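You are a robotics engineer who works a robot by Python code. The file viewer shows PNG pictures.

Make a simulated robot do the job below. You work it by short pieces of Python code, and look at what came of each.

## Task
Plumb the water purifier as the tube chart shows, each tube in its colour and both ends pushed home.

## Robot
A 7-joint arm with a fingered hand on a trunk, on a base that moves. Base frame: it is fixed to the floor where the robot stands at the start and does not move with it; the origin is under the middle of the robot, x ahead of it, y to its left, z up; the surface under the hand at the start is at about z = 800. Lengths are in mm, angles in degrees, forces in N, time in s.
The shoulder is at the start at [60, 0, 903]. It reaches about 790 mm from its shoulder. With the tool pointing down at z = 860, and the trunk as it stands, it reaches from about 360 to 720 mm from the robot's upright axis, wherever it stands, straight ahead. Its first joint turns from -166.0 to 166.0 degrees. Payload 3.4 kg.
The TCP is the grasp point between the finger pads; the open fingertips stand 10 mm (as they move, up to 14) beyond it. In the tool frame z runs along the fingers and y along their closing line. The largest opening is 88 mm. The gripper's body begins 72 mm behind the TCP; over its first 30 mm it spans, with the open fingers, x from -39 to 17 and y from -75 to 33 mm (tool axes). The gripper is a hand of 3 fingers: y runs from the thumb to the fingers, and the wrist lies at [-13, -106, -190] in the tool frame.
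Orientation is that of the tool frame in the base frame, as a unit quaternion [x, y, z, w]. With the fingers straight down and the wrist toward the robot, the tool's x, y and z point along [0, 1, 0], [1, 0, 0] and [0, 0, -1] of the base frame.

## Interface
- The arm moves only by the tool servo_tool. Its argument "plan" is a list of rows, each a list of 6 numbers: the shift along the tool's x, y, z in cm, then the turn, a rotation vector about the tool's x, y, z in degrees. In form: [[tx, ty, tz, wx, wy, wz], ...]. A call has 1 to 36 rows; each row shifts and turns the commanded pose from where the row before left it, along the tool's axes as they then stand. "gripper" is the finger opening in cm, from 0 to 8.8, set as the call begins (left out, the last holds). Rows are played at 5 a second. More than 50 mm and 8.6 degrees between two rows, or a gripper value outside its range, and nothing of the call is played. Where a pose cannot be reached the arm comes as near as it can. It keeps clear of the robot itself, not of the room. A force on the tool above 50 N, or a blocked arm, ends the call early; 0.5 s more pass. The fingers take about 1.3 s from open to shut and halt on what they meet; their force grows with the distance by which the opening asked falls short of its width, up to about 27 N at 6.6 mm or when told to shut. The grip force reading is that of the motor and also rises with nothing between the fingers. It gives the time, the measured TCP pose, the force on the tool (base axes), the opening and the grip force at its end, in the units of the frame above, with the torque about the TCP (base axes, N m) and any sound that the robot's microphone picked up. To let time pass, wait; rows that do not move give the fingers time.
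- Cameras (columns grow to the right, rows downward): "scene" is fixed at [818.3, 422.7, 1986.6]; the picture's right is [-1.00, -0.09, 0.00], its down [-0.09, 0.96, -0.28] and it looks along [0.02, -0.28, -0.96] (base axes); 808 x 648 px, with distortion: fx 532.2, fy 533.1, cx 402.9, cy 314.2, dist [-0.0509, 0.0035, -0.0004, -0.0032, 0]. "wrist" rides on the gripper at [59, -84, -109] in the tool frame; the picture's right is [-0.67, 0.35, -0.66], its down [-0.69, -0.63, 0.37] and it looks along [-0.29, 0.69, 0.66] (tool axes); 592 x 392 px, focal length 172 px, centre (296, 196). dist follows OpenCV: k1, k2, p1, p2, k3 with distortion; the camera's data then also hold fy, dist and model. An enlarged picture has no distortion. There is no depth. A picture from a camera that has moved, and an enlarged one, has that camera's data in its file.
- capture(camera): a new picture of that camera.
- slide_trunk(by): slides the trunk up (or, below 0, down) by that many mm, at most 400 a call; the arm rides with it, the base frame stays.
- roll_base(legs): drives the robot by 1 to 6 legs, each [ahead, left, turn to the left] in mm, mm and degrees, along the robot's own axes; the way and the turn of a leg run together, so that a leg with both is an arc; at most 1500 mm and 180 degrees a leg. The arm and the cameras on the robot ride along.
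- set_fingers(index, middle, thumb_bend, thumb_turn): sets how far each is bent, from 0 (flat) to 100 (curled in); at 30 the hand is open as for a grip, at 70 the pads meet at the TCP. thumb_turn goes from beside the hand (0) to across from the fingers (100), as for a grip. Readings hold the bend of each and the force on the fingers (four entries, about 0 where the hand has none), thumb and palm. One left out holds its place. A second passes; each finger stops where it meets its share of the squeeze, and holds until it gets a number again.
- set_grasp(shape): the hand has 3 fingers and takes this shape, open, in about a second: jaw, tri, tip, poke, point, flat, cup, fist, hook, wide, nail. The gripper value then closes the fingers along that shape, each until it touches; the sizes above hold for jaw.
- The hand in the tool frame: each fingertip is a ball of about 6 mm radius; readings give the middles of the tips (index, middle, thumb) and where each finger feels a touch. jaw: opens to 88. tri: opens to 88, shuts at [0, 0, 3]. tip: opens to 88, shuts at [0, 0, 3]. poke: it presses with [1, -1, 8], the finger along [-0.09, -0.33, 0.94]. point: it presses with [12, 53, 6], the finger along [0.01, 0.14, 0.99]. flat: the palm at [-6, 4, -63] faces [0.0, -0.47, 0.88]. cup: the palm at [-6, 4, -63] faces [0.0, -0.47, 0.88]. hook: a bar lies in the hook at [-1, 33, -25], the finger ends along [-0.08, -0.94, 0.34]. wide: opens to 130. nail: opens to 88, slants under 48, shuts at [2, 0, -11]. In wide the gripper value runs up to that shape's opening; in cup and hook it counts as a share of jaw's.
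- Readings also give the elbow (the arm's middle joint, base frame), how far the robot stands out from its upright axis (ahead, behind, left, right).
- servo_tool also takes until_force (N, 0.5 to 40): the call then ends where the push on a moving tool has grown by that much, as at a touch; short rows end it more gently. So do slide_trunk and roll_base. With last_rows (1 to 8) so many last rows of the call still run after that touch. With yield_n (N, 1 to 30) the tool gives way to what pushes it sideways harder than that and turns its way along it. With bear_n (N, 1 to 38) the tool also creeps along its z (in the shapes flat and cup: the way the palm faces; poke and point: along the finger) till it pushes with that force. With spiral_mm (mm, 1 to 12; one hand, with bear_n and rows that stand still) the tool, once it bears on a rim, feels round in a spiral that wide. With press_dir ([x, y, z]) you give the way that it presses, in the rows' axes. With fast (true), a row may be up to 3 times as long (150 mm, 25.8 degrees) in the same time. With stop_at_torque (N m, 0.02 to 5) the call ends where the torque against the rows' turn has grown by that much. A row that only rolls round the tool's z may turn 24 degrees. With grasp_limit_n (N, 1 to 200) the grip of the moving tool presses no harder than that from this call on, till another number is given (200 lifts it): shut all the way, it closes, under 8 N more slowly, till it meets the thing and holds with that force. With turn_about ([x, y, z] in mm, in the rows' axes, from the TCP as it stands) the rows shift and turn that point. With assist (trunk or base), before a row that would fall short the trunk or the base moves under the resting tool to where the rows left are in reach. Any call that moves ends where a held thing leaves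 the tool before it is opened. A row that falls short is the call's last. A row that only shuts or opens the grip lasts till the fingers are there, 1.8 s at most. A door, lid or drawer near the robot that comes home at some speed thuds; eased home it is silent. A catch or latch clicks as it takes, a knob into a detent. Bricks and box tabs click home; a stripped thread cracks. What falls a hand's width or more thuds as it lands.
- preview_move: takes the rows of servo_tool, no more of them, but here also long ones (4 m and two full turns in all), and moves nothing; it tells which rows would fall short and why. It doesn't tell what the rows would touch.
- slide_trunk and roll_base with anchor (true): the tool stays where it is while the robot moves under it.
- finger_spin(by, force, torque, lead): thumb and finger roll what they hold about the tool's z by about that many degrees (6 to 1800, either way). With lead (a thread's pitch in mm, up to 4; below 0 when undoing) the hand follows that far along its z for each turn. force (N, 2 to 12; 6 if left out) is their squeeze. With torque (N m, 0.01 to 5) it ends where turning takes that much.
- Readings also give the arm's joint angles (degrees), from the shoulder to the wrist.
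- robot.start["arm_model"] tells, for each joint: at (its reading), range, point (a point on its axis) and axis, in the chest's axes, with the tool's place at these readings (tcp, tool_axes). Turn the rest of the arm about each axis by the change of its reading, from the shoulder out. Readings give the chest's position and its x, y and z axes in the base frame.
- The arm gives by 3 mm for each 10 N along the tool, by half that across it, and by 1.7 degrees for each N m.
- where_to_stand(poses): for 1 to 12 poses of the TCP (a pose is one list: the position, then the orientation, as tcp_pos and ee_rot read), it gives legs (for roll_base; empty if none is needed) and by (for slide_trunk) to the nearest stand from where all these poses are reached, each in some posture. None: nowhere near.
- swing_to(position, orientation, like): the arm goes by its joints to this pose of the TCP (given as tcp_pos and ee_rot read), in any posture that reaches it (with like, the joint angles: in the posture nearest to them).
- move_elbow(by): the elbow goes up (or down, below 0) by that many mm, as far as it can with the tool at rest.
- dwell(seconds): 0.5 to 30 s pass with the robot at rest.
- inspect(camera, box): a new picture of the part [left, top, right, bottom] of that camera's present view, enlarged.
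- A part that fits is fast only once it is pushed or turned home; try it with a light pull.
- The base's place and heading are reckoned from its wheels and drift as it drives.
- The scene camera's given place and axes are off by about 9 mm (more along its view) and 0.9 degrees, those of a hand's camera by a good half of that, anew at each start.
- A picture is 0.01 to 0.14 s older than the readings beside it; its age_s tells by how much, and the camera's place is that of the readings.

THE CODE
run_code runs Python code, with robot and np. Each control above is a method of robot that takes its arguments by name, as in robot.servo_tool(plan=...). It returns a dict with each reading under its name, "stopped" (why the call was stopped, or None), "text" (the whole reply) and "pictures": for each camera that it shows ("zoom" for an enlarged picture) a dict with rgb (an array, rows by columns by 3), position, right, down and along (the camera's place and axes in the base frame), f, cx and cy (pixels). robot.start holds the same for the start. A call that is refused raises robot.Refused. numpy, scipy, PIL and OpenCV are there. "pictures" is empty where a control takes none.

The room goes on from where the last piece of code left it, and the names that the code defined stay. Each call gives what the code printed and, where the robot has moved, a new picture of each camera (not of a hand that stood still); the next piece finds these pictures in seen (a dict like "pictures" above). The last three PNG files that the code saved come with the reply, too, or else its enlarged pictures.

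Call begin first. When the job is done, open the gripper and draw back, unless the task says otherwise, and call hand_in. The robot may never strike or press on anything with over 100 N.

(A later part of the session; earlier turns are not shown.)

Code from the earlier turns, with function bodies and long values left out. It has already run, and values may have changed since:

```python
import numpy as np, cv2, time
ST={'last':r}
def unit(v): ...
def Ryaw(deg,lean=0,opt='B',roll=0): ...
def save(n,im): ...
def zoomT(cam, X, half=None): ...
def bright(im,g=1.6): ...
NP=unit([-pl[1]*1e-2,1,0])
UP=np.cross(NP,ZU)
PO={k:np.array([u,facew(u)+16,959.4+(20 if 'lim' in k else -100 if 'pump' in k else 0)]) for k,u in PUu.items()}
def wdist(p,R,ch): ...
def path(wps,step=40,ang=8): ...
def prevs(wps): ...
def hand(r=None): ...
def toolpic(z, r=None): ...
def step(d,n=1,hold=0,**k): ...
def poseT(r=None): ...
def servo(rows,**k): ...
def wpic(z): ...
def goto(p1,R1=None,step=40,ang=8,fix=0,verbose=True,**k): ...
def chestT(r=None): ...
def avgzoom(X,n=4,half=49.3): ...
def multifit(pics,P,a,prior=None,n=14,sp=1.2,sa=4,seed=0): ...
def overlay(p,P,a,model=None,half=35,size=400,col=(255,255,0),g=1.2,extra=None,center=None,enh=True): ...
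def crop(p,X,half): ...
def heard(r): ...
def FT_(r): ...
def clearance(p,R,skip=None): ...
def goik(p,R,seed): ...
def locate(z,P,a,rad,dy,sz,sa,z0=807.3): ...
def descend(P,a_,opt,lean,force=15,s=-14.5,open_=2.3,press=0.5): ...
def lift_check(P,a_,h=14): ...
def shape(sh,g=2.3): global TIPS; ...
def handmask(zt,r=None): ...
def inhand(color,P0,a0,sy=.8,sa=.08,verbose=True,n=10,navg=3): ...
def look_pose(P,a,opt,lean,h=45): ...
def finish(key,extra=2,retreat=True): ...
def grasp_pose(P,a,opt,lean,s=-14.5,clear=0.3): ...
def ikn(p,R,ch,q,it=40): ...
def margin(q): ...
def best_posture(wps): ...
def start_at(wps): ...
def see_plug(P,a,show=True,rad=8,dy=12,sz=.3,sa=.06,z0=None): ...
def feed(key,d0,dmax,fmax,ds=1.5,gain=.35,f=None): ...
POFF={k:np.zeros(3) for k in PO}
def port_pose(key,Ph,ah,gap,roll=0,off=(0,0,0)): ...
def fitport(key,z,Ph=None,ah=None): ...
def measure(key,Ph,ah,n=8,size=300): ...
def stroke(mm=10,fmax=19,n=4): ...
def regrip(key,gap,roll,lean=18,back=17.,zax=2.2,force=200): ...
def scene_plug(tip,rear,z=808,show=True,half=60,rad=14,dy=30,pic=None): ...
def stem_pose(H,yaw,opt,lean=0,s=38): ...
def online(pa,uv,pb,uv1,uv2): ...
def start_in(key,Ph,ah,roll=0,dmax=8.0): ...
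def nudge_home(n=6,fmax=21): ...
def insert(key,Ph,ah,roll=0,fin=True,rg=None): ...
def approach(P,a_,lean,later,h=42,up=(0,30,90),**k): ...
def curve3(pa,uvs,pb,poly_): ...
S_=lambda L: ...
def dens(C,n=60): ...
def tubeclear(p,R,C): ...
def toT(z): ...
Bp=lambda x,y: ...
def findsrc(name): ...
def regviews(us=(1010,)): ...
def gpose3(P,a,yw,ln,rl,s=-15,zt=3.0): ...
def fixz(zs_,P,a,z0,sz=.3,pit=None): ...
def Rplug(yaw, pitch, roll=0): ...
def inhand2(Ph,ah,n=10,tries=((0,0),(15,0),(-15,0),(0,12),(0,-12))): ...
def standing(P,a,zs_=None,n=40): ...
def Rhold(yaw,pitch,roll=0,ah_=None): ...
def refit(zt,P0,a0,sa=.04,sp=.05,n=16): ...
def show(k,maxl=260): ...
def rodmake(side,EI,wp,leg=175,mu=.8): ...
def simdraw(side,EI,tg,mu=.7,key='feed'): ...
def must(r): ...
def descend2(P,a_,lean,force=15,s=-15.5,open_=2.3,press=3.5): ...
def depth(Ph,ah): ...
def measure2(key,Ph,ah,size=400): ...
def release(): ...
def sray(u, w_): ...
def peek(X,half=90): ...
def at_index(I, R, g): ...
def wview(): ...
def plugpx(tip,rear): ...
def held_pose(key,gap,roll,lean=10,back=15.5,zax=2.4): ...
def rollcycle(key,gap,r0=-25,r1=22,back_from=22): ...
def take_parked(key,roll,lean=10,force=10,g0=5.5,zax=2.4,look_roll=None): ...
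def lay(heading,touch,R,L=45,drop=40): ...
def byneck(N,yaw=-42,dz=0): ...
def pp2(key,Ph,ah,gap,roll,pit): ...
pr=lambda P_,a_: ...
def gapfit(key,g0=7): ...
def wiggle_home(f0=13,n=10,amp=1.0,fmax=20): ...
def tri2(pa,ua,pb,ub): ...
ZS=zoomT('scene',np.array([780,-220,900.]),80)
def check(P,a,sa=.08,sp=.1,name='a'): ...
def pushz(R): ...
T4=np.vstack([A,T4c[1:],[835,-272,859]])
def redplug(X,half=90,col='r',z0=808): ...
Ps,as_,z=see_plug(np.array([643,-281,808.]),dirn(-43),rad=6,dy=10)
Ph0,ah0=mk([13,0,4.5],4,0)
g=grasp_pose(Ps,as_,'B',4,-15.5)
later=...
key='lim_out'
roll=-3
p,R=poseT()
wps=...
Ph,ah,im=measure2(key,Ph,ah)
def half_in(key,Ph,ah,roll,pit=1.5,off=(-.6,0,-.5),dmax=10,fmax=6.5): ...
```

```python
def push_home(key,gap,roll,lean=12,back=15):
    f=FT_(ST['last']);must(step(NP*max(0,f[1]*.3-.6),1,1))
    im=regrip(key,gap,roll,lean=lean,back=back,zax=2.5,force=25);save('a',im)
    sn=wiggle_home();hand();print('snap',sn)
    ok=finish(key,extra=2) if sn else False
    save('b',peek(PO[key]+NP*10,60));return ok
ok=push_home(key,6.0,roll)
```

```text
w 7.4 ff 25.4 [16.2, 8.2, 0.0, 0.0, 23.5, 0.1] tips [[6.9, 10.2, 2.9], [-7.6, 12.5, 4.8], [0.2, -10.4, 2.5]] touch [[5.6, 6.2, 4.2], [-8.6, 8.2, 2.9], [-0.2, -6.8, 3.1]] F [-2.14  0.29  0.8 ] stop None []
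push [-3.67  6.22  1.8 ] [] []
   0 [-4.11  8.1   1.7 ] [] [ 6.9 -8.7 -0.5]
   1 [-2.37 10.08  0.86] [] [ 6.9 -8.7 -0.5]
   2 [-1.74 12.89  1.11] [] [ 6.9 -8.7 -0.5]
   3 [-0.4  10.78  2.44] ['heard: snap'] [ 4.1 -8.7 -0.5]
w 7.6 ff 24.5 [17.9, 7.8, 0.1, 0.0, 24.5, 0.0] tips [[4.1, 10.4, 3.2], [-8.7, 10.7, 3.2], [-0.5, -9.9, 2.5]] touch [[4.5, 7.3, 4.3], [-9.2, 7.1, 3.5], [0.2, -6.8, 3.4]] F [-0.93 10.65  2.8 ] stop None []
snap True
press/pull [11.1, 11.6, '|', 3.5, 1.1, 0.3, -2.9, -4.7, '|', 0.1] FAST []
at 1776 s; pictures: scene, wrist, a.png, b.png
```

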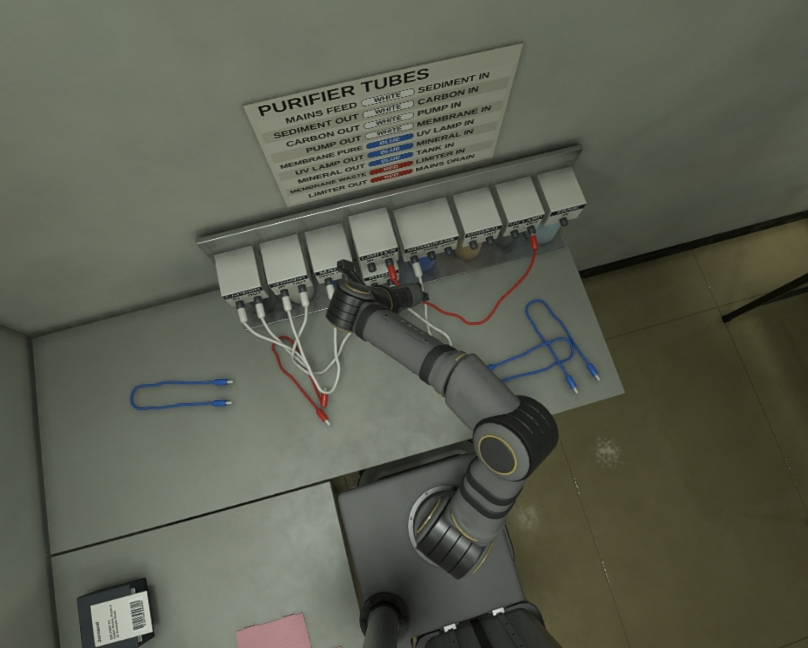

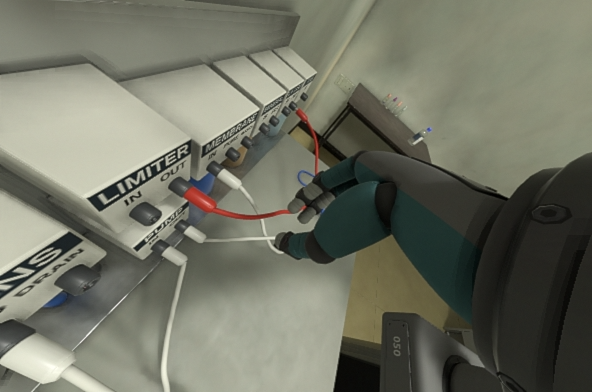

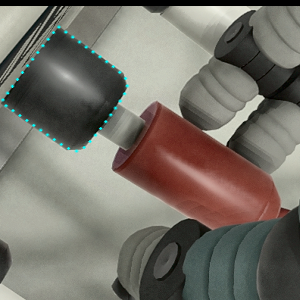

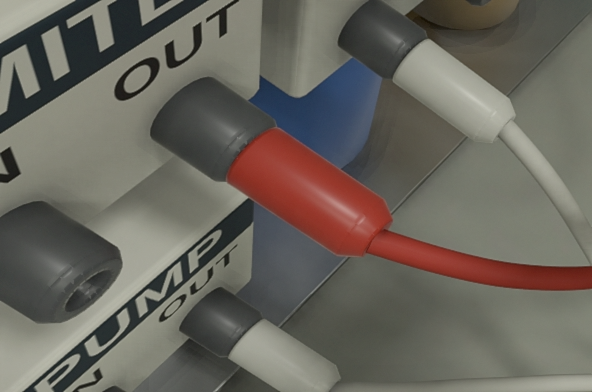

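```python
def look_parked(key,roll,g0=6):
    (pa,Ra),Pd,ad=held_pose(key,g0,roll,8)
    must(goto(pa-Ra[:,2]*34+NP*25,Ra,step=20,verbose=False,gripper=2.4));must(goto(pa-Ra[:,2]*24+NP*12,Ra,step=10,verbose=False,fix=1))
    z=avgzoom(PO[key]+NP*12,2)[0];z['mask']=handmask(toolpic(dict(z)))['mask']
    Pp,q=fitport(key,z,Pd,ad)
    X=PO[key]+POFF[key];pr=lambda P_,a_:np.r_[(a_+NP)/.12,((P_+a_*((P_-X)@NP+3))-X)[[0,2]]/.4]
    o=multifit([crop(z,X+NP*14,60)],X+NP*g0,-NP,pr,n=14,sp=1.5,sa=4);e=o[0]-X
    print('parked: u %.1f gap %.1f z %.1f'%(e@UP,e@NP,e[2]),o[1],'score %.2f'%o[2],q);save('b',overlay(z,o[0],o[1],size=300)[0]);return o[0],o[1]
def take2(Pk,ak,roll,lean=5,force=15,s=-15,zt=3.2):
    g=gpose3(Pk,ak,np.degrees(np.arctan2(ak[1],ak[0])),lean,-roll,s=s,zt=zt);print(clearance(*g),wdist(*g,chestT()))
    must(goto(g[0]-g[1][:,2]*16,g[1],step=8,verbose=False));must(goto(*g,step=4,until_force=3,verbose=False));must(goto(*g,verbose=False))
    servo([[0]*6]*3,gripper=0,grasp_limit_n=force);hand();return check(Pk,ak)
(pa,Ra),Pd,ad=held_pose('uv_out',6,-5,8);p,R=poseT()
must(servo(path([(p+[0,0,40],R),(pa+[0,60,85],Ra)],40,8)))
Pk,ak=look_parked('uv_out',-5)
```

```text
parked: u 1.6 gap 6.6 z -0.9 [-0.17 -0.98  0.06] score 0.71 (58, 61)
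at 1786 s; pictures: scene, wrist, b.png
```

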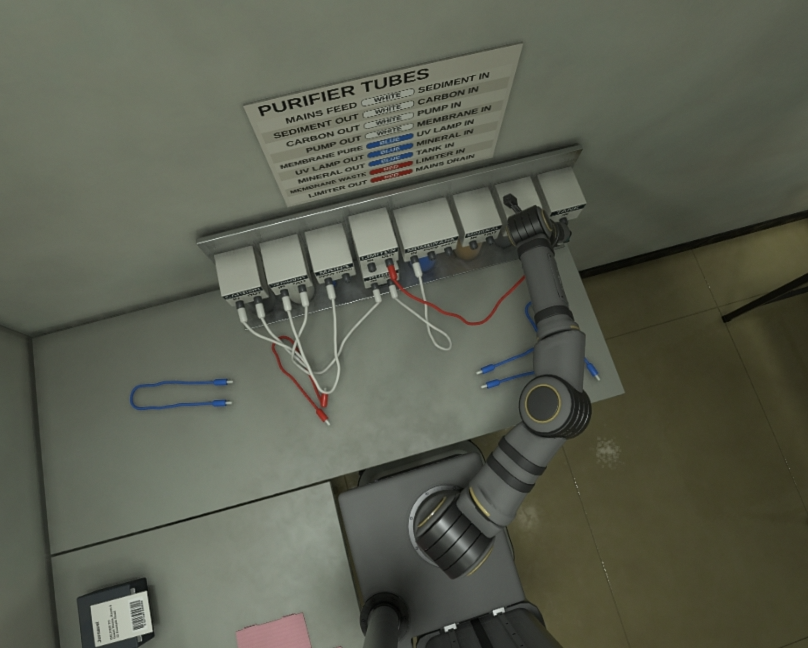

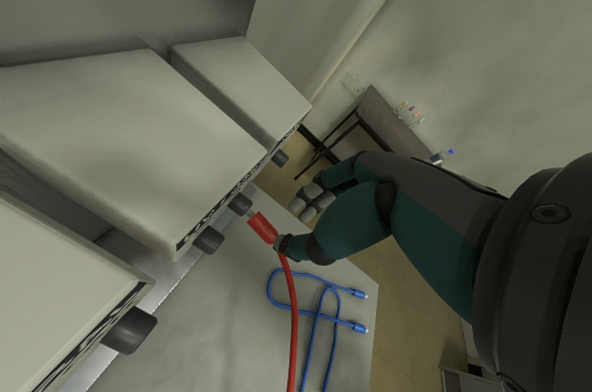

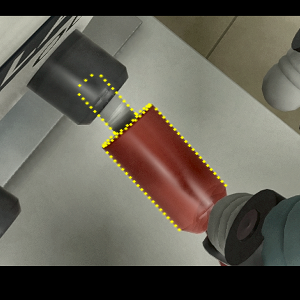

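```python
ak2=unit(ak*.7-NP*.3);Pk2=PO['uv_out']+POFF['uv_out']+(Pk-PO['uv_out']-POFF['uv_out'])*np.array([.7,1,.8])
Ph,ah=take2(Pk2,ak2,-5,lean=5)
```

```text
[(11.8, 'uv_out', 0), (13.7, 'uv_in', 6), (20.7, 'uv_in', 7)] 539.5683825126459
w 9.7 ff 14.6 [8.2, 4.7, 0.1, 0.0, 13.3, 0.0] tips [[4.1, 10.0, 3.4], [-8.7, 9.6, 3.5], [0.6, -12.7, 2.5]] touch [[5.4, 5.7, 2.9], [-8.9, 5.4, 1.0], [-0.6, -9.1, 2.1]] F [0.42 0.8  0.1 ] stop None []
refit P [12.7  -0.47  4.31] pitch 7.0 yaw 3.7 tip [26.36  0.43  5.98] y0 -1.4 score 0.68
depth [-0.1, -1.8, 0.3] touch dz [-0.5, -2.5, -0.4]
at 1795 s; pictures: scene, wrist, a.png
```

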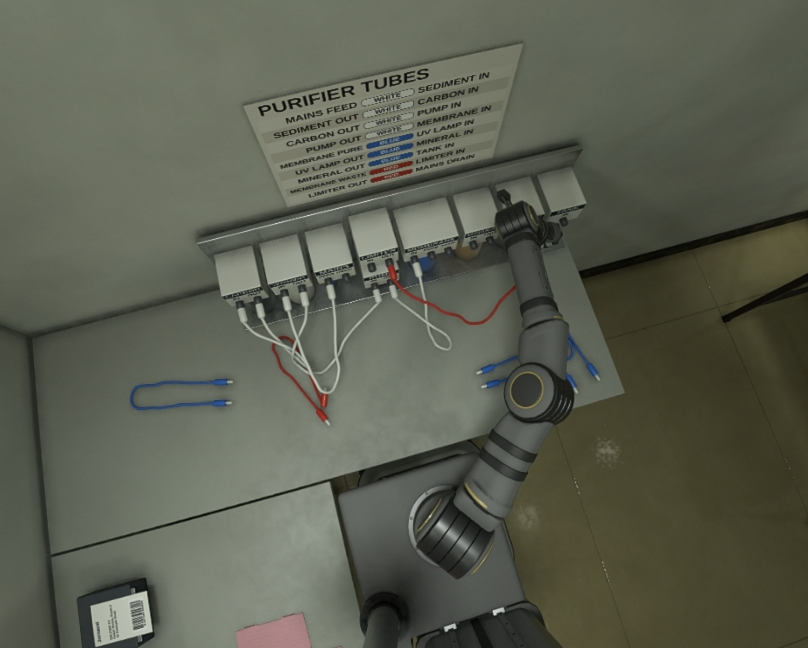

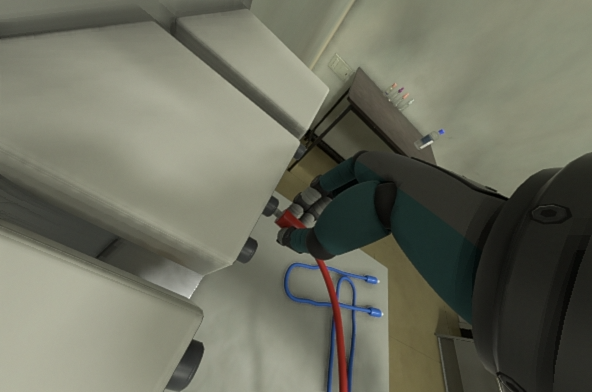

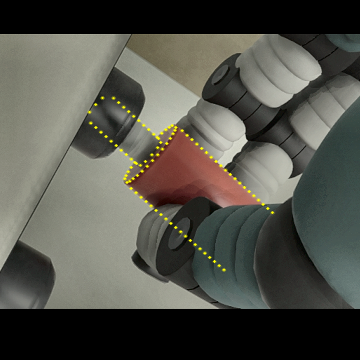

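```python
p,R=poseT();ax=unit(R@ah*.5-NP*.5)
for i in range(3):
    r=step(-ax*3.6,2,0);print(FT_(r),r['fingertips'],r['touch'])
p,R=poseT();Ph,ah=check(p+R@Ph,R@ah);hand()
```

```text
[-0.58 -5.65  0.6 ] [[4.1, 10.0, 3.4], [-8.7, 9.6, 3.5], [1.0, -13.0, 1.7]] [[5.7, 5.6, 3.1], [-8.4, 4.3, 1.1], [0.8, -9.1, 2.0]]
[ 0.02 -0.22  0.  ] [[4.1, 10.0, 3.4], [-8.7, 9.6, 3.5], [-0.9, -12.2, 1.8]] [[4.8, 6.0, 1.7], [-9.0, 5.9, 2.1], [0.2, -8.8, 0.5]]
[-0.56  0.21  0.3 ] [[4.1, 10.0, 3.4], [-8.7, 9.6, 3.5], [-0.9, -12.2, 1.8]] [[5.4, 6.1, 2.2], [-9.1, 5.1, 1.5], [0.1, -9.5, 1.0]]
refit P [12.77 -0.14  2.85] pitch 5.5 yaw 4.0 tip [26.48  0.81  4.17] y0 -1.2 score 0.85
depth [-1.4, -2.7, -0.3] touch dz [-1.2, -2.0, -0.8]
w 10.2 ff 15.0 [8.8, 5.0, 0.1, 0.0, 14.5, 0.1] tips [[4.1, 10.0, 3.4], [-8.7, 9.6, 3.5], [-0.9, -12.2, 1.8]] touch [[5.4, 6.1, 2.2], [-9.1, 5.1, 1.5], [0.1, -9.5, 1.0]] F [-0.56  0.22  0.3 ] stop None []
at 1797 s; pictures: scene, wrist, a.png
```

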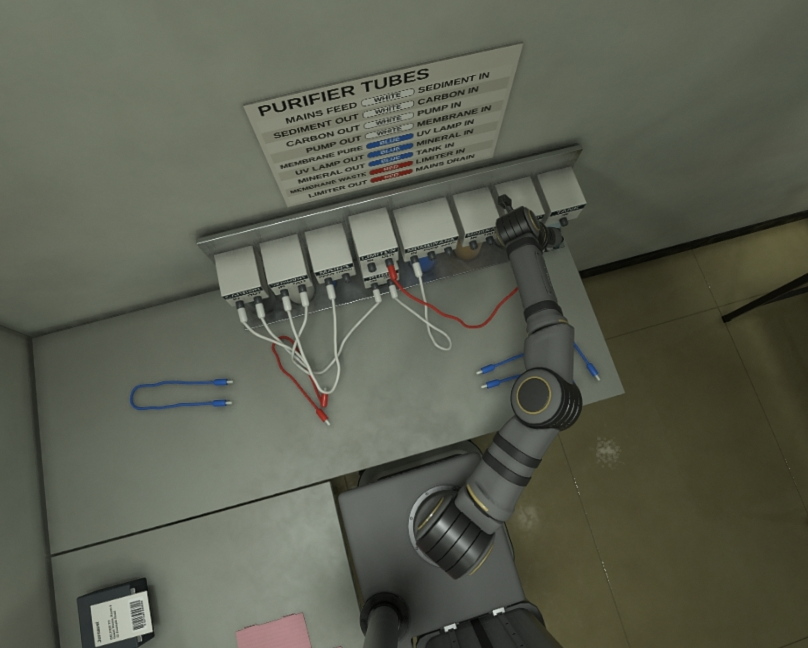

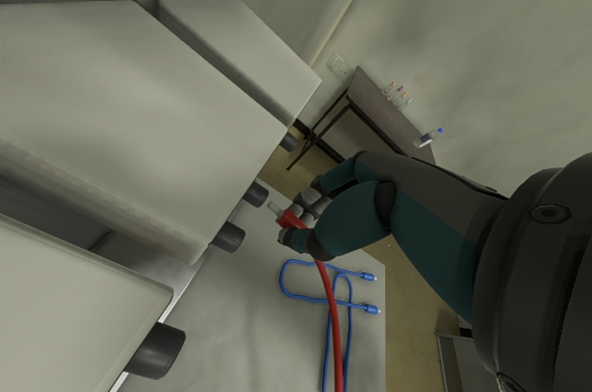

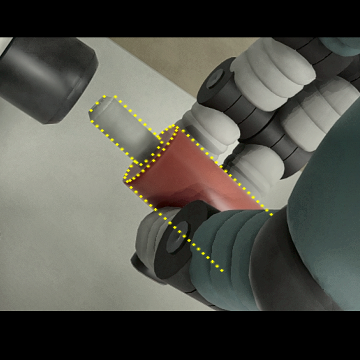

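```python
key='uv_out';roll=-5
must(goto(*pp2(key,Ph,ah,4,roll,1.5),step=4,ang=3,verbose=False))
Ph,ah,im=measure2(key,Ph,ah)
d,f=half_in(key,Ph,ah,roll,dmax=8.5,fmax=5.5);save('b',peek(PO[key]+NP*10,55))
```

```text
refit P [12.99  0.3   2.73] pitch 6.1 yaw 5.5 tip [26.65  1.62  4.21] y0 -1.2 score 0.84
port [-0.63 -2.    0.3 ] (56, 58) | tip-port u -1.8 gap 4.6 z -0.1 axis [-0.05 -1.    0.01] depth [-1.6, -3.1, -0.6]
0.2:0(0,-0) 2.4:0(0,-0) 4.6:2(0,0) 6.8:5(0,0) 9.0:5(1,-0) lat [0. 0.]
w 9.0 ff 15.5 [8.2, 4.2, 0.0, 0.0, 13.3, 0.0] tips [[5.7, 8.9, 3.5], [-9.9, 9.5, 3.3], [-1.6, -11.1, 1.5]] touch [[5.2, 6.5, 2.3], [-9.1, 5.3, 2.4], [-1.7, -8.0, 2.2]] F [1.03 5.18 0.1 ] stop None []
at 1806 s; pictures: scene, wrist, b.png
```

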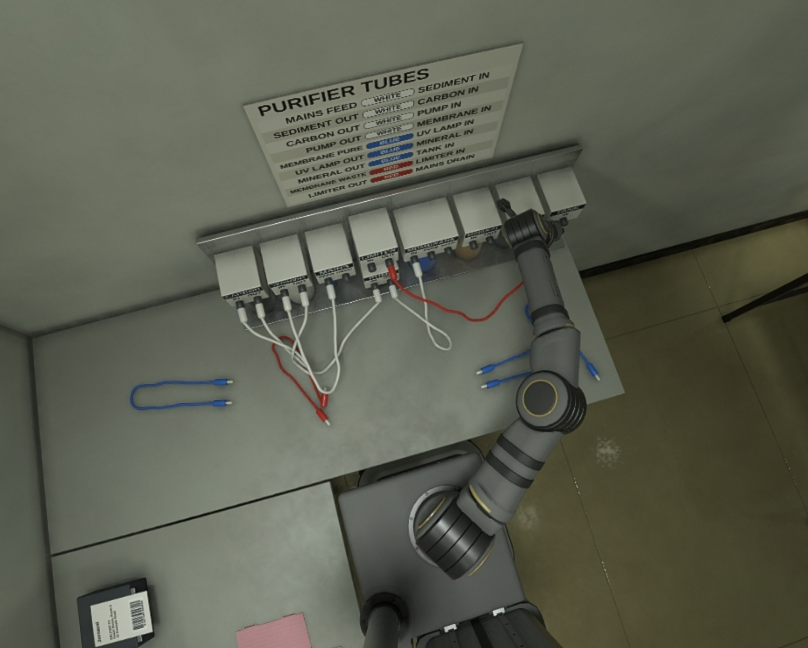

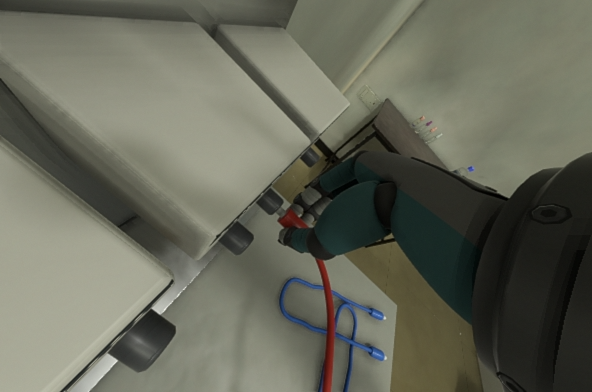

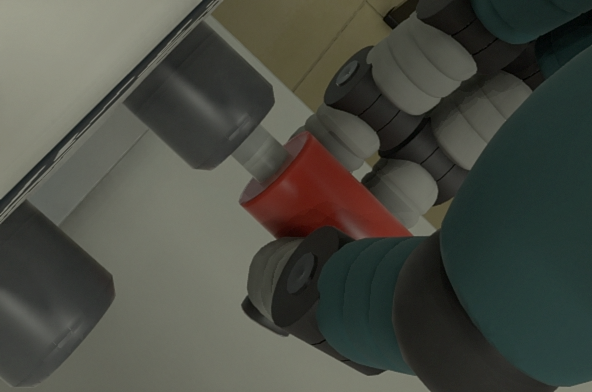

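```python
must(step(NP*1.8,1,1));servo([[0]*6]*1,gripper=1.9);must(step([.5,0.8,.6],1,1))
servo([[0]*6]*3,gripper=0,grasp_limit_n=15);hand()
p,R=poseT();Ph,ah=check(p+R@(Ph+[0,-1,1.5]),R@ah)
```

```text
w 6.3 ff 14.6 [9.4, 4.0, 0.0, 0.1, 14.2, 0.0] tips [[4.9, 8.2, 2.8], [-10.1, 6.2, 3.1], [-0.6, -12.5, 1.6]] touch [[5.0, 6.0, 3.0], [-8.5, 3.3, 0.9], [-0.3, -10.5, 1.0]] F [ 0.19 -0.07 -1.2 ] stop None []
refit P [13.24 -0.07  2.15] pitch 9.1 yaw 9.7 tip [26.67  2.25  4.32] y0 -2.5 score 0.70
depth [-2.0, -4.7, -1.7] touch dz [0.2, -2.2, -0.6]
at 1810 s; pictures: scene, wrist, a.png
```

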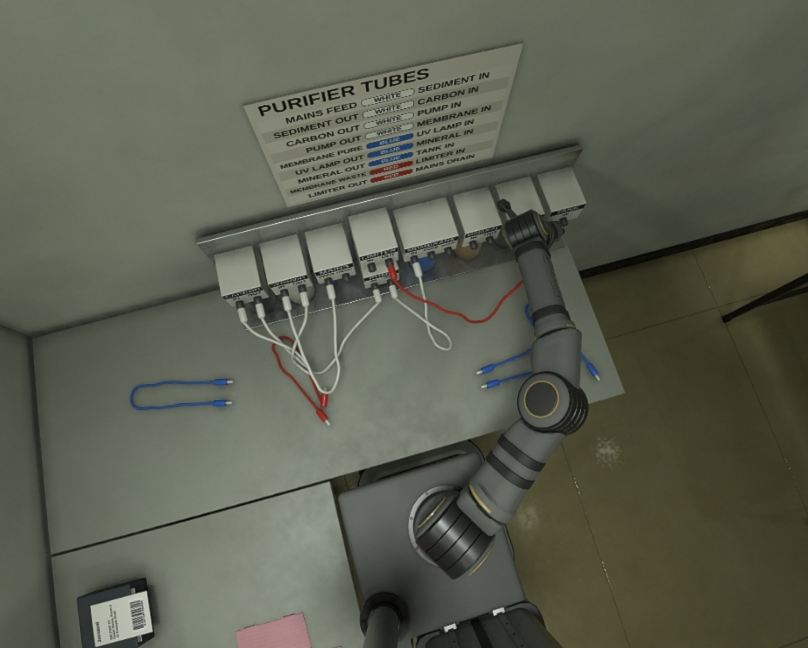

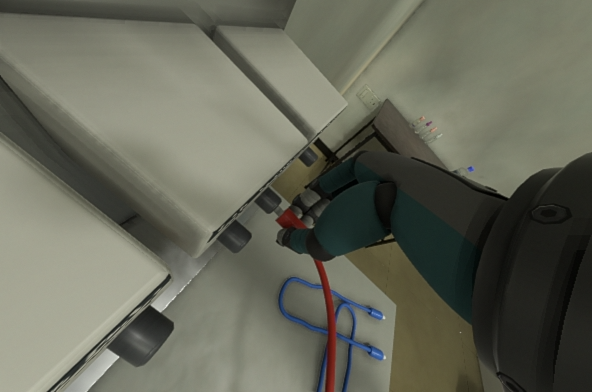

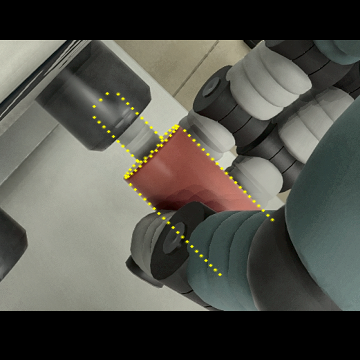

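```python
p,R=poseT();Pk,ak=p+R@Ph,R@ah;print(Pk-PO[key]-POFF[key],ak)
servo([[0]*6]*2,gripper=2.3)
z=avgzoom(PO[key]+NP*12,2)[0];z['mask']=handmask(toolpic(dict(z)))['mask']
X=PO[key]+POFF[key];pr=lambda P_,a_:np.r_[(a_+NP)/.15,((P_+a_*((P_-X)@NP+2.5))-X)[[0,2]]/.5]
o=multifit([crop(z,X+NP*14,60)],Pk,ak,pr,n=14,sp=1.5,sa=4);print(o[0]-X,o[1],o[2],'in hand',R.T@(o[0]-p),R.T@o[1]);save('b',overlay(z,o[0],o[1],size=400)[0])
```

```text
[ 0.55  7.49 -0.34] [-0.08 -1.   -0.03]
[ 1.86  7.52 -0.67] [-0.18 -0.98  0.03] 0.6971437549199062 in hand [13.26 -1.35  2.59] [0.96 0.26 0.09]
at 1811 s; pictures: scene, wrist, b.png
```

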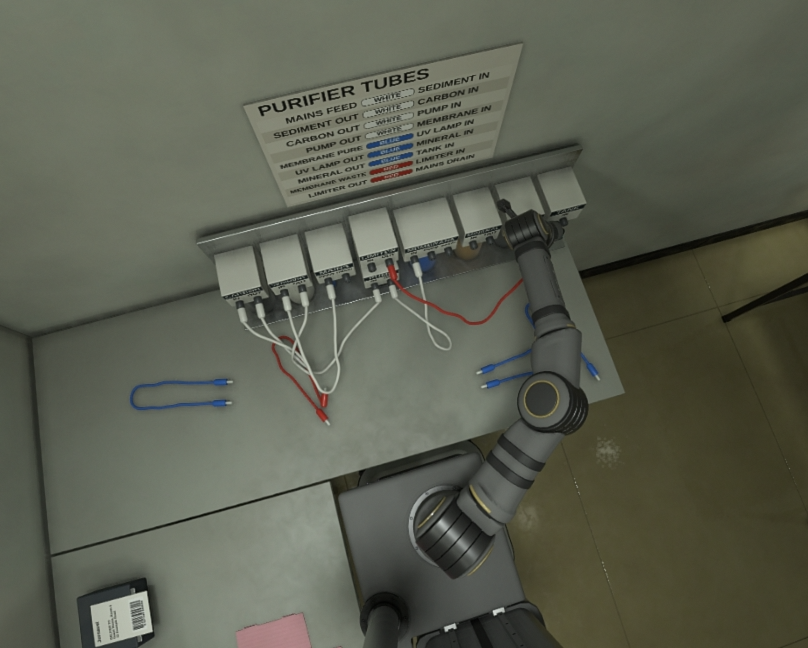

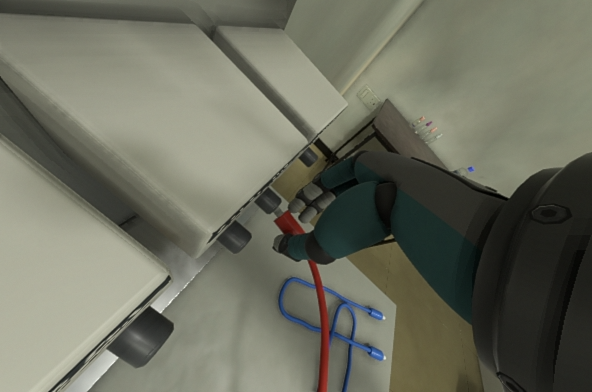

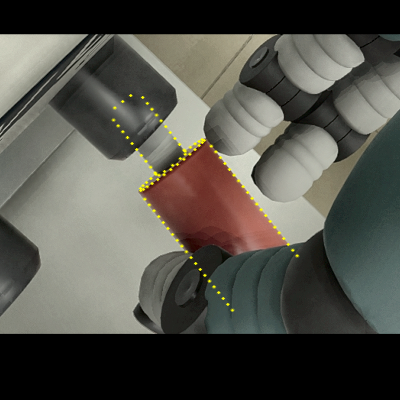

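```python
Pk,ak=o[0],o[1]
g=gpose3(Pk,ak,np.degrees(np.arctan2(ak[1],ak[0]))+1,3,5,s=-15,zt=3.9);print(clearance(*g),wdist(*g,chestT()))
must(goto(*g,step=2,ang=3,until_force=3,verbose=False));must(goto(*g,verbose=False))
servo([[0]*6]*3,gripper=0,grasp_limit_n=15);hand();Ph,ah=check(Pk,ak)
```

```text
[(11.6, 'uv_out', 0), (12.6, 'uv_in', 6), (19.8, 'uv_in', 7)] 550.2371967586606
w 8.5 ff 15.0 [12.4, 4.6, 0.1, 0.1, 14.7, 0.0] tips [[6.0, 9.9, 4.2], [-8.6, 10.8, 3.6], [-0.1, -11.0, 2.5]] touch [[5.5, 7.4, 3.5], [-8.7, 7.7, 2.8], [-0.6, -8.6, 2.3]] F [-2.06  1.33  0.4 ] stop None []
refit P [13.39  0.16  5.05] pitch 4.1 yaw 1.2 tip [27.15  0.45  6.05] y0 -0.4 score 0.66
depth [0.3, -0.1, 1.6] touch dz [-0.7, -0.8, -0.2]
at 1815 s; pictures: scene, wrist, a.png
```

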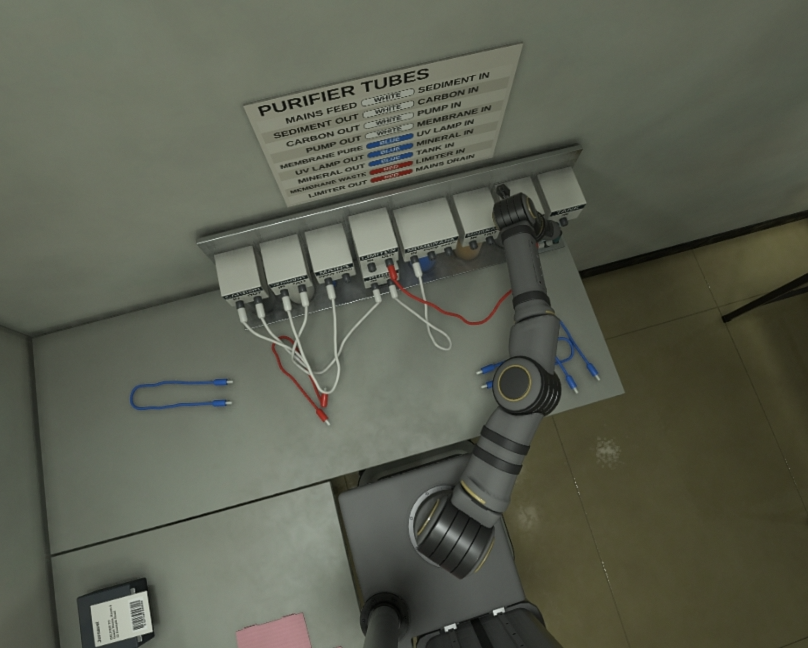

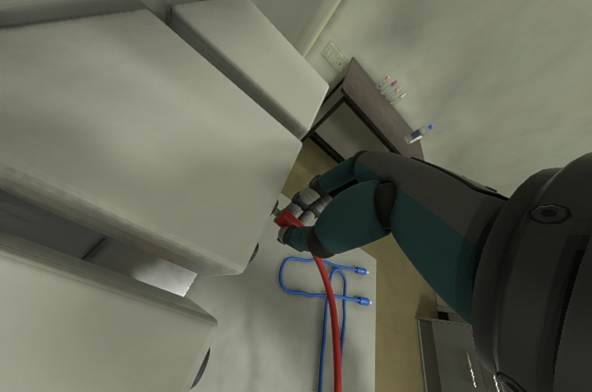

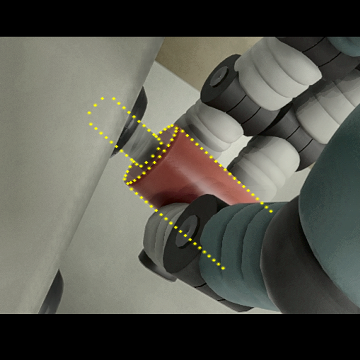

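```python
must(step([-1,0,0],1));must(step(NP*11,5,0));hand()
p,R=poseT();Ph,ah=check(p+R@Ph,R@ah,name='b')
if abs(np.mean(depth(Ph,ah)))<1.6:
    key='drain';roll=-13
    wps=[(p+[10,20,10],R),([640,-235,1020],Ryaw(-95,4,'B',5)),([835,-225,1045],Ryaw(-92,4,'B',8)),port_pose(key,Ph,ah,35,roll,off=(-5,0,45)),port_pose(key,Ph,ah,9,roll)]
    print([clearance(*w)[0] for w in wps])
    must(servo(path(wps,35,8)));must(goto(*wps[-1],verbose=False))
    Ph,ah,im=measure2(key,Ph,ah);save('a',im);hand()
```

```text
w 8.7 ff 14.8 [11.1, 4.2, 0.0, 0.0, 15.3, 0.0] tips [[6.0, 9.9, 4.2], [-8.6, 10.8, 3.6], [0.8, -11.7, 1.1]] touch [[6.3, 6.8, 3.6], [-8.3, 7.0, 2.8], [0.6, -8.1, 0.9]] F [0.07 0.19 0.  ] stop None []
refit P [14.28  0.03  4.69] pitch 3.0 yaw 1.8 tip [28.06  0.47  5.41] y0 -0.7 score 0.86
depth [0.0, -0.1, 2.9] touch dz [-0.6, -0.8, -0.2]
[(41.8, 'uv_out', 0), (69.8, 'block590', 0), (67.6, 'lim_out', 0), (56.7, 'feed', 6), (10.6, 'feed', 6)]
refit P [14.99 -2.37  3.33] pitch -0.3 yaw -4.0 tip [28.76 -3.33  3.25] y0 -1.0 score 0.78
port [-0.49 -1.02  0.14] (44, 48) | tip-port u 3.6 gap 9.1 z 2.2 axis [ 0.07 -0.99  0.08] depth [-0.4, -0.1, 2.3]
w 7.9 ff 14.7 [10.7, 5.0, 0.0, 0.1, 15.4, 0.0] tips [[7.7, 9.0, 3.8], [-8.6, 10.8, 3.6], [0.8, -11.7, 1.1]] touch [[7.3, 5.8, 3.3], [-8.6, 7.2, 2.6], [0.6, -7.5, 2.7]] F [-0.65 -0.29  0.3 ] stop None []
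at 1823 s; pictures: scene, wrist, b.png, a.png
```

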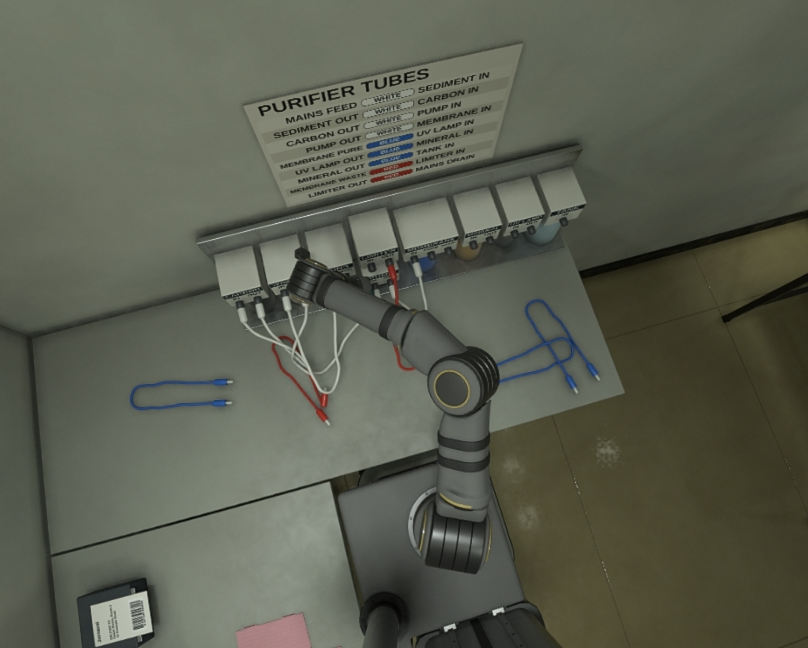

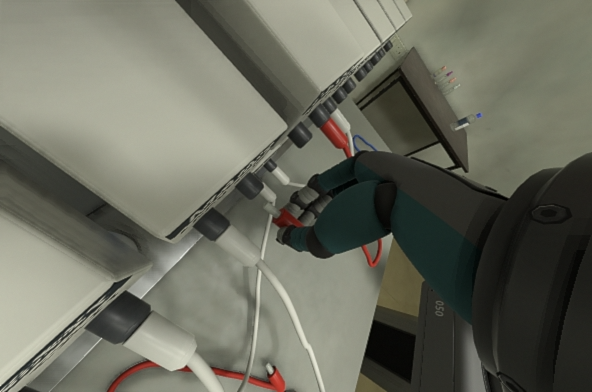

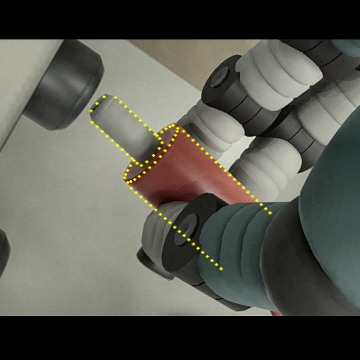

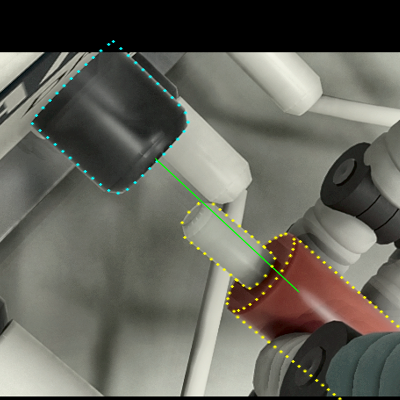

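```python
must(goto(*pp2(key,Ph,ah,5,roll,2),step=4,ang=3,verbose=False))
Ph,ah,im=measure2(key,Ph,ah);save('a',im)
d,f=half_in(key,Ph,ah,roll,pit=2);save('b',peek(PO[key]+NP*10,55))
```

```text
refit P [13.3  -1.44  3.92] pitch 2.5 yaw -2.1 tip [27.08 -1.95  4.52] y0 -0.6 score 0.81
port [-1.22 -1.84  0.16] (34, 36) | tip-port u 0.0 gap 7.9 z -1.6 axis [-0.03 -1.   -0.02] depth [-0.5, 0.2, 0.8]
0.2:-0(0,-0) 2.4:0(0,0) 4.6:2(0,-0) 6.8:5(-0,-0) 9.0:4(0,0) 11.2:6(1,1) lat [-0.02 -0.02]
w 7.4 ff 15.2 [9.4, 4.4, 0.1, 0.1, 14.8, 0.0] tips [[3.6, 10.5, 4.0], [-10.0, 10.3, 2.7], [-0.4, -12.0, 1.8]] touch [[3.9, 6.4, 4.2], [-10.7, 7.7, 3.2], [0.1, -8.4, 1.7]] F [0.72 7.44 1.1 ] stop None []
at 1838 s; pictures: scene, wrist, a.png, b.png
```

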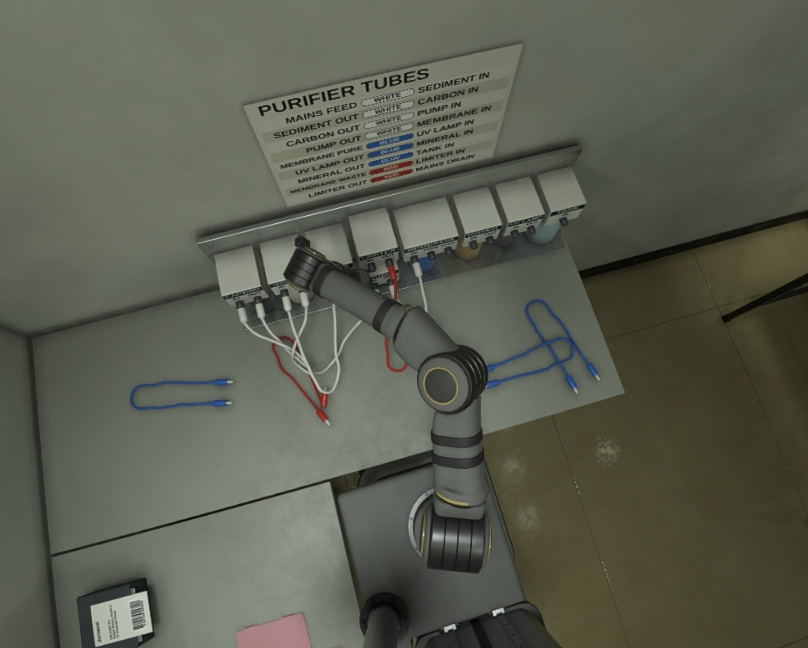

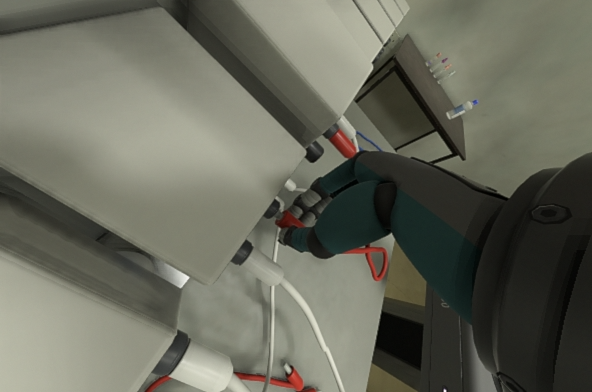

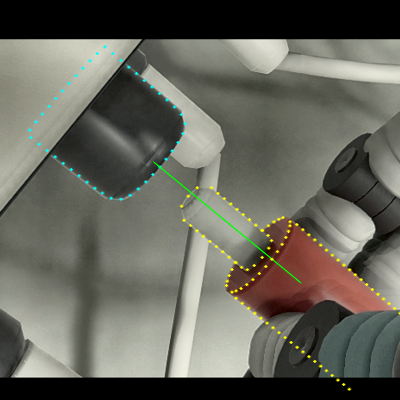

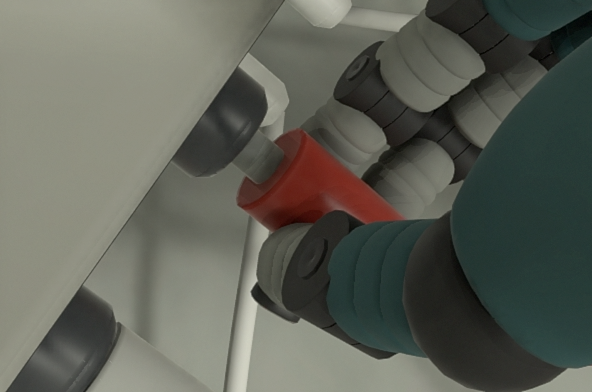

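```python
r=step(-NP*2.5,2,2,grasp_limit_n=18);print(FT_(r),heard(r))
ok=push_home(key,5.5,roll)
```

```text
[ 0.2  11.96  0.9 ] []
w 9.6 ff 24.6 [15.9, 7.6, 0.0, 0.1, 23.7, 0.0] tips [[4.4, 10.1, 3.5], [-9.1, 11.0, 3.4], [-0.8, -11.1, 1.6]] touch [[3.6, 6.9, 2.2], [-9.2, 7.3, 2.5], [-0.4, -7.7, 2.1]] F [ 0.83 -0.64  0.2 ] stop None []
push [-0.4   7.03  1.11] [] []
   0 [-1.33  9.53  1.82] [] [ 4.  -8.1 -1.4]
   1 [-0.48 12.3  -0.11] [] [ 4.  -8.7 -2.7]
   2 [ 0.7  13.37  1.08] [] [ 4.  -9.3 -1.4]
   3 [ 0.51 16.22  2.21] [] [ 4.  -9.3 -1.4]
   4 [ 0.17 11.87  1.31] ['heard: snap'] [ 4.  -9.3 -0.4]
w 8.7 ff 24.7 [15.7, 8.0, 0.1, 0.0, 24.6, 0.0] tips [[4.0, 10.0, 3.3], [-9.3, 11.0, 2.9], [-0.4, -10.5, 1.5]] touch [[4.2, 6.9, 2.6], [-9.5, 8.2, 2.7], [0.5, -6.3, 1.9]] F [ 0.38 11.    0.4 ] stop None []
snap True
press/pull [11.3, 15.0, '|', 4.1, 0.7, -2.0, -2.4, -2.6, -5.7, '|', 1.6] FAST []
at 1865 s; pictures: scene, wrist, a.png, b.png
```

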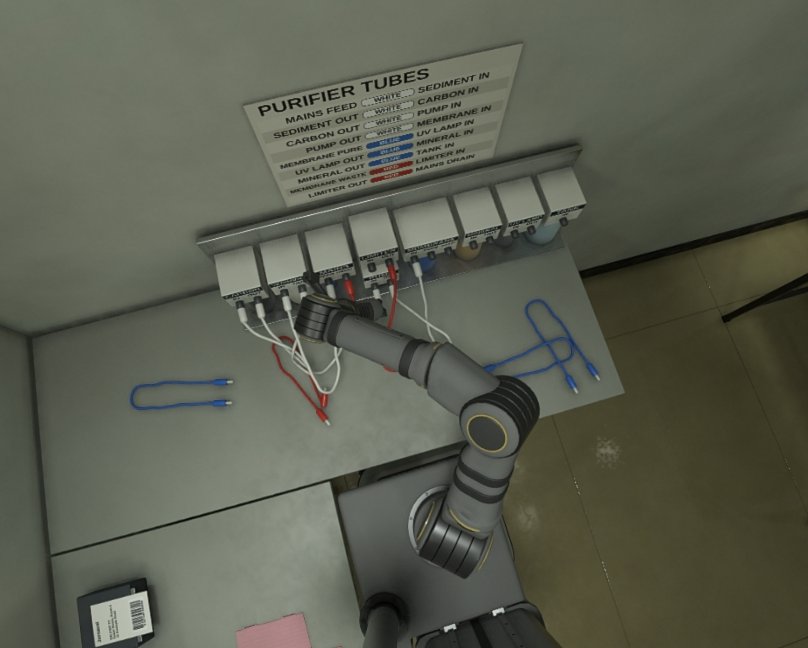

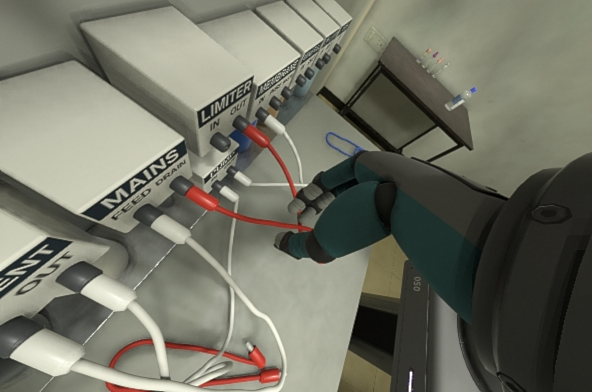

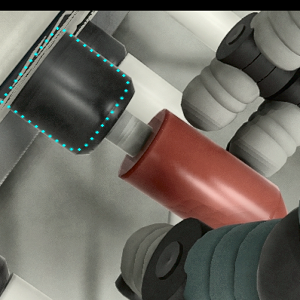

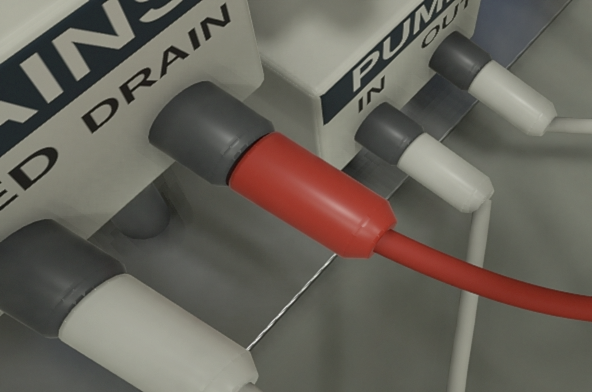

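```python
p,R=poseT();wps=[(p+[0,20,50],R),([900,-60,1080],Ryaw(-20,0)),([930,-10,1000],Ryaw(45,0))]
print(prevs(wps));must(servo(path(wps,40,8)))
ZS=zoomT('scene',np.array([1050,-150,850.]),85);save('a',bright(ZS['rgb'],1.3))
cw=wpic(robot.capture(camera='wrist')['pictures']['wrist']);print(ST['last']['joint angles'])
```

```text
would fall short: row 4, 5 (row 4: joint 4 at its end (1 is at the shoulder); short by 37.0 mm and 23.0 degrees; the last pose is in reach with the trunk moved by -100.0 mm; with assist the robot looks for a place from which the rows are in reach)
Traceback (most recent call last):
  File "code277", line 3, in <module>
    print(prevs(wps));must(servo(path(wps,40,8)))
                      ~~~~^^^^^^^^^^^^^^^^^^^^^^^
  File "code162", line 4, in must
    if m:raise RuntimeError(m[0])
         ^^^^^^^^^^^^^^^^^^^^^^^^
RuntimeError: out of reach, approached as far as the arm can: row 14 (row 14: joint 4 at its end (1 is at the shoulder); short by 10.0 mm and 6.0 degrees)
at 1869 s; pictures: scene, wrist
```

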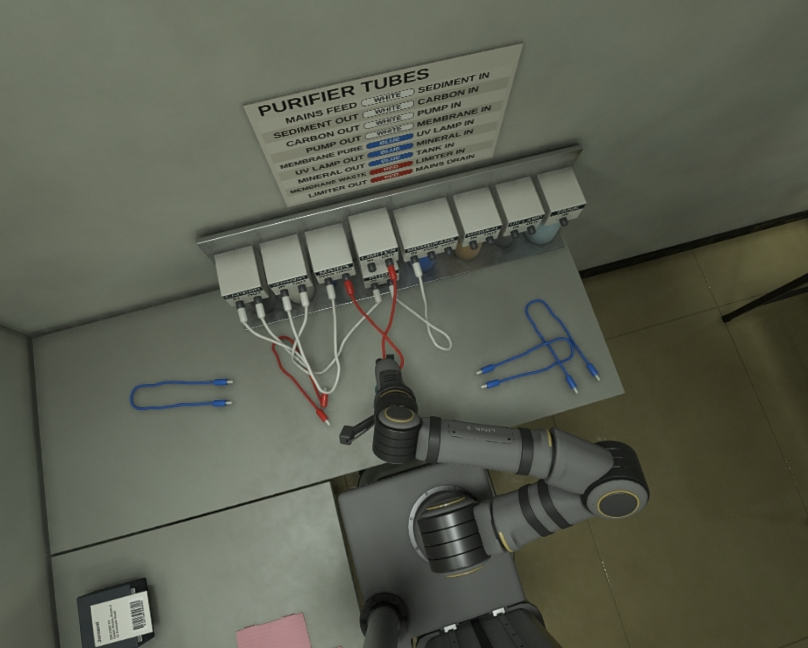

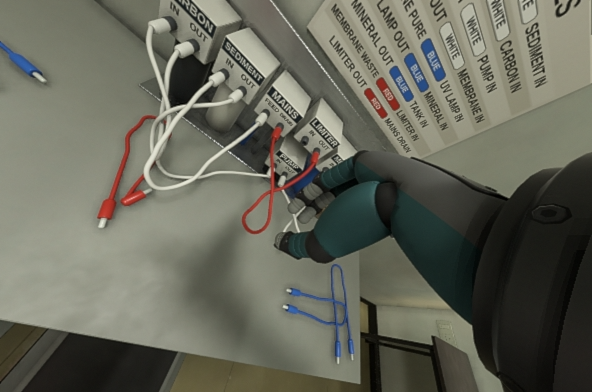

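```python
def go(wps,step=35,ang=8,**k):
    t=prevs(wps)
    if not t.startswith('every'):raise RuntimeError(t)
    rows=path(wps,step,ang)
    while rows:
        r=must(servo(rows[:36],**k));rows=rows[36:]
        if r['stopped']:break
    return r
print(poseT()[0],ST['last']['joint angles'])
ZS=zoomT('scene',np.array([1050,-150,850.]),85);save('a',bright(ZS['rgb'],1.3))
ZW=zoomT('wrist',np.array([1040,-150,850.]),110);save('b',bright(ZW['rgb'],1.3))
```

```text
[ 908.49  -53.8  1069.84] [-89.5, -65.9, -46.1, 146.6, -77.1, 83.4, 79.9]
at 1869 s; pictures: a.png, b.png
```

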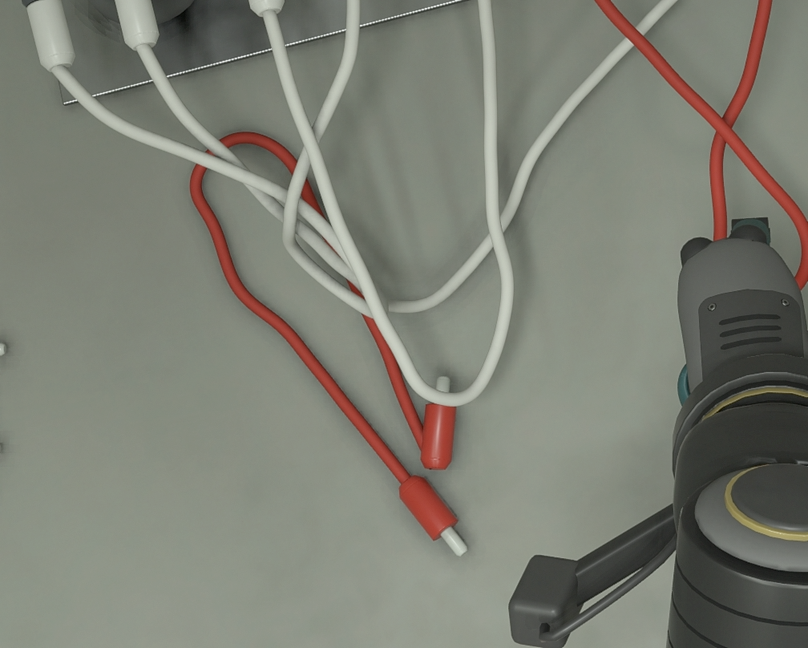

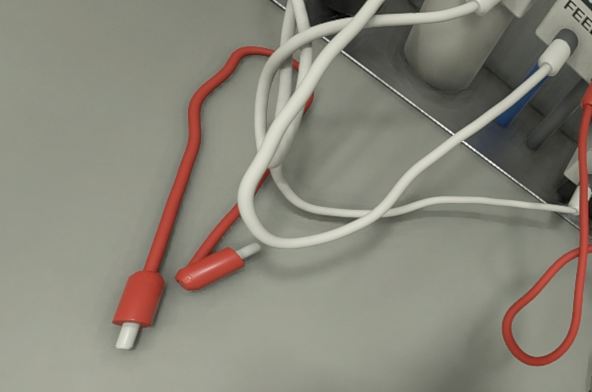

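```python
T1c=curve3(ZW,[(545,70),(470,130),(400,185),(350,230),(290,243),(255,230),(243,200),(262,155),(295,100),(340,40)],ZS,[(485,5),(490,150),(498,230),(505,290),(495,360),(475,395),(450,400),(420,385),(390,330),(360,270),(320,165),(275,25)]);print(T1c.round())
Pr,ar,zs=scene_plug((462,550),(412,482),pic=ZS)
for opt in 'BA':
    g=grasp_pose(Pr,ar,opt,3,-15.5);print(opt,tubeclear(*g,T1c),wdist(*g,chestT()))
T9c=curve3(ZW,[(585,140),(583,250),(570,330),(540,358),(510,330),(530,280),(570,252)],ZS,[(600,0),(725,130),(800,220),(805,270),(760,330),(720,300),(718,160),(765,5)]);print(T9c.round())
```

```text
[[ 970. -246.  979.]
 [ 984. -217.  924.]
 [ 995. -151.  923.]
 [1004. -140.  867.]
 [1019. -105.  888.]
 [1092. -222.  598.]
 [1047. -111.  894.]
 [1043. -113.  940.]
 [1018.  -73. 1048.]
 [1010.  -66. 1085.]]
scene plug [1059.78  -56.88  807.87] yaw 114 score 0.58
B (-20.4, 13) 382.3953961134756
A (14.5, 9) 397.6510491257531
[[ 922. -240.  961.]
 [ 857. -230.  874.]
 [ 903.  -81. 1006.]
 [ 866. -113.  898.]
 [ 906.  -99.  939.]
 [ 880. -193.  846.]
 [ 886. -181.  923.]]
at 1869 s; pictures: sp.png
```

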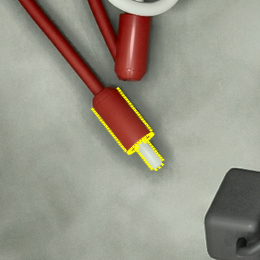

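```python
g=grasp_pose(Pr,ar,'A',0,-15.5);g2=(g[0]+ar*85+[0,0,5],g[1]);print(g[0],clearance(*g)[:2],tubeclear(*g,T1c[[0,1,2,4,6]]))
pre=(g[0]+[25,25,170],g[1])
ok=start_at([pre,(g[0]+[8,10,50],g[1]),g,g2,(g2[0]+[0,0,100],g[1])])
```

```text
[1066.88  -72.88  810.61] [(10.3, 'table', 6), (10.9, 'table', 0)] (15.6, 9)
posture [-54.  19.   2. 110. -33.  76. 138.] margin 23 err 0.0 end [-87.  19. -30. 131. -26.  58. 142.]
swing [1092.04  -47.51  980.14] None [-54.5, 19.1, 1.6, 110.2, -32.7, 76.2, 137.9] elb [ 969.  154. 1338.]
every row is in reach
at 1872 s; pictures: scene, wrist
```

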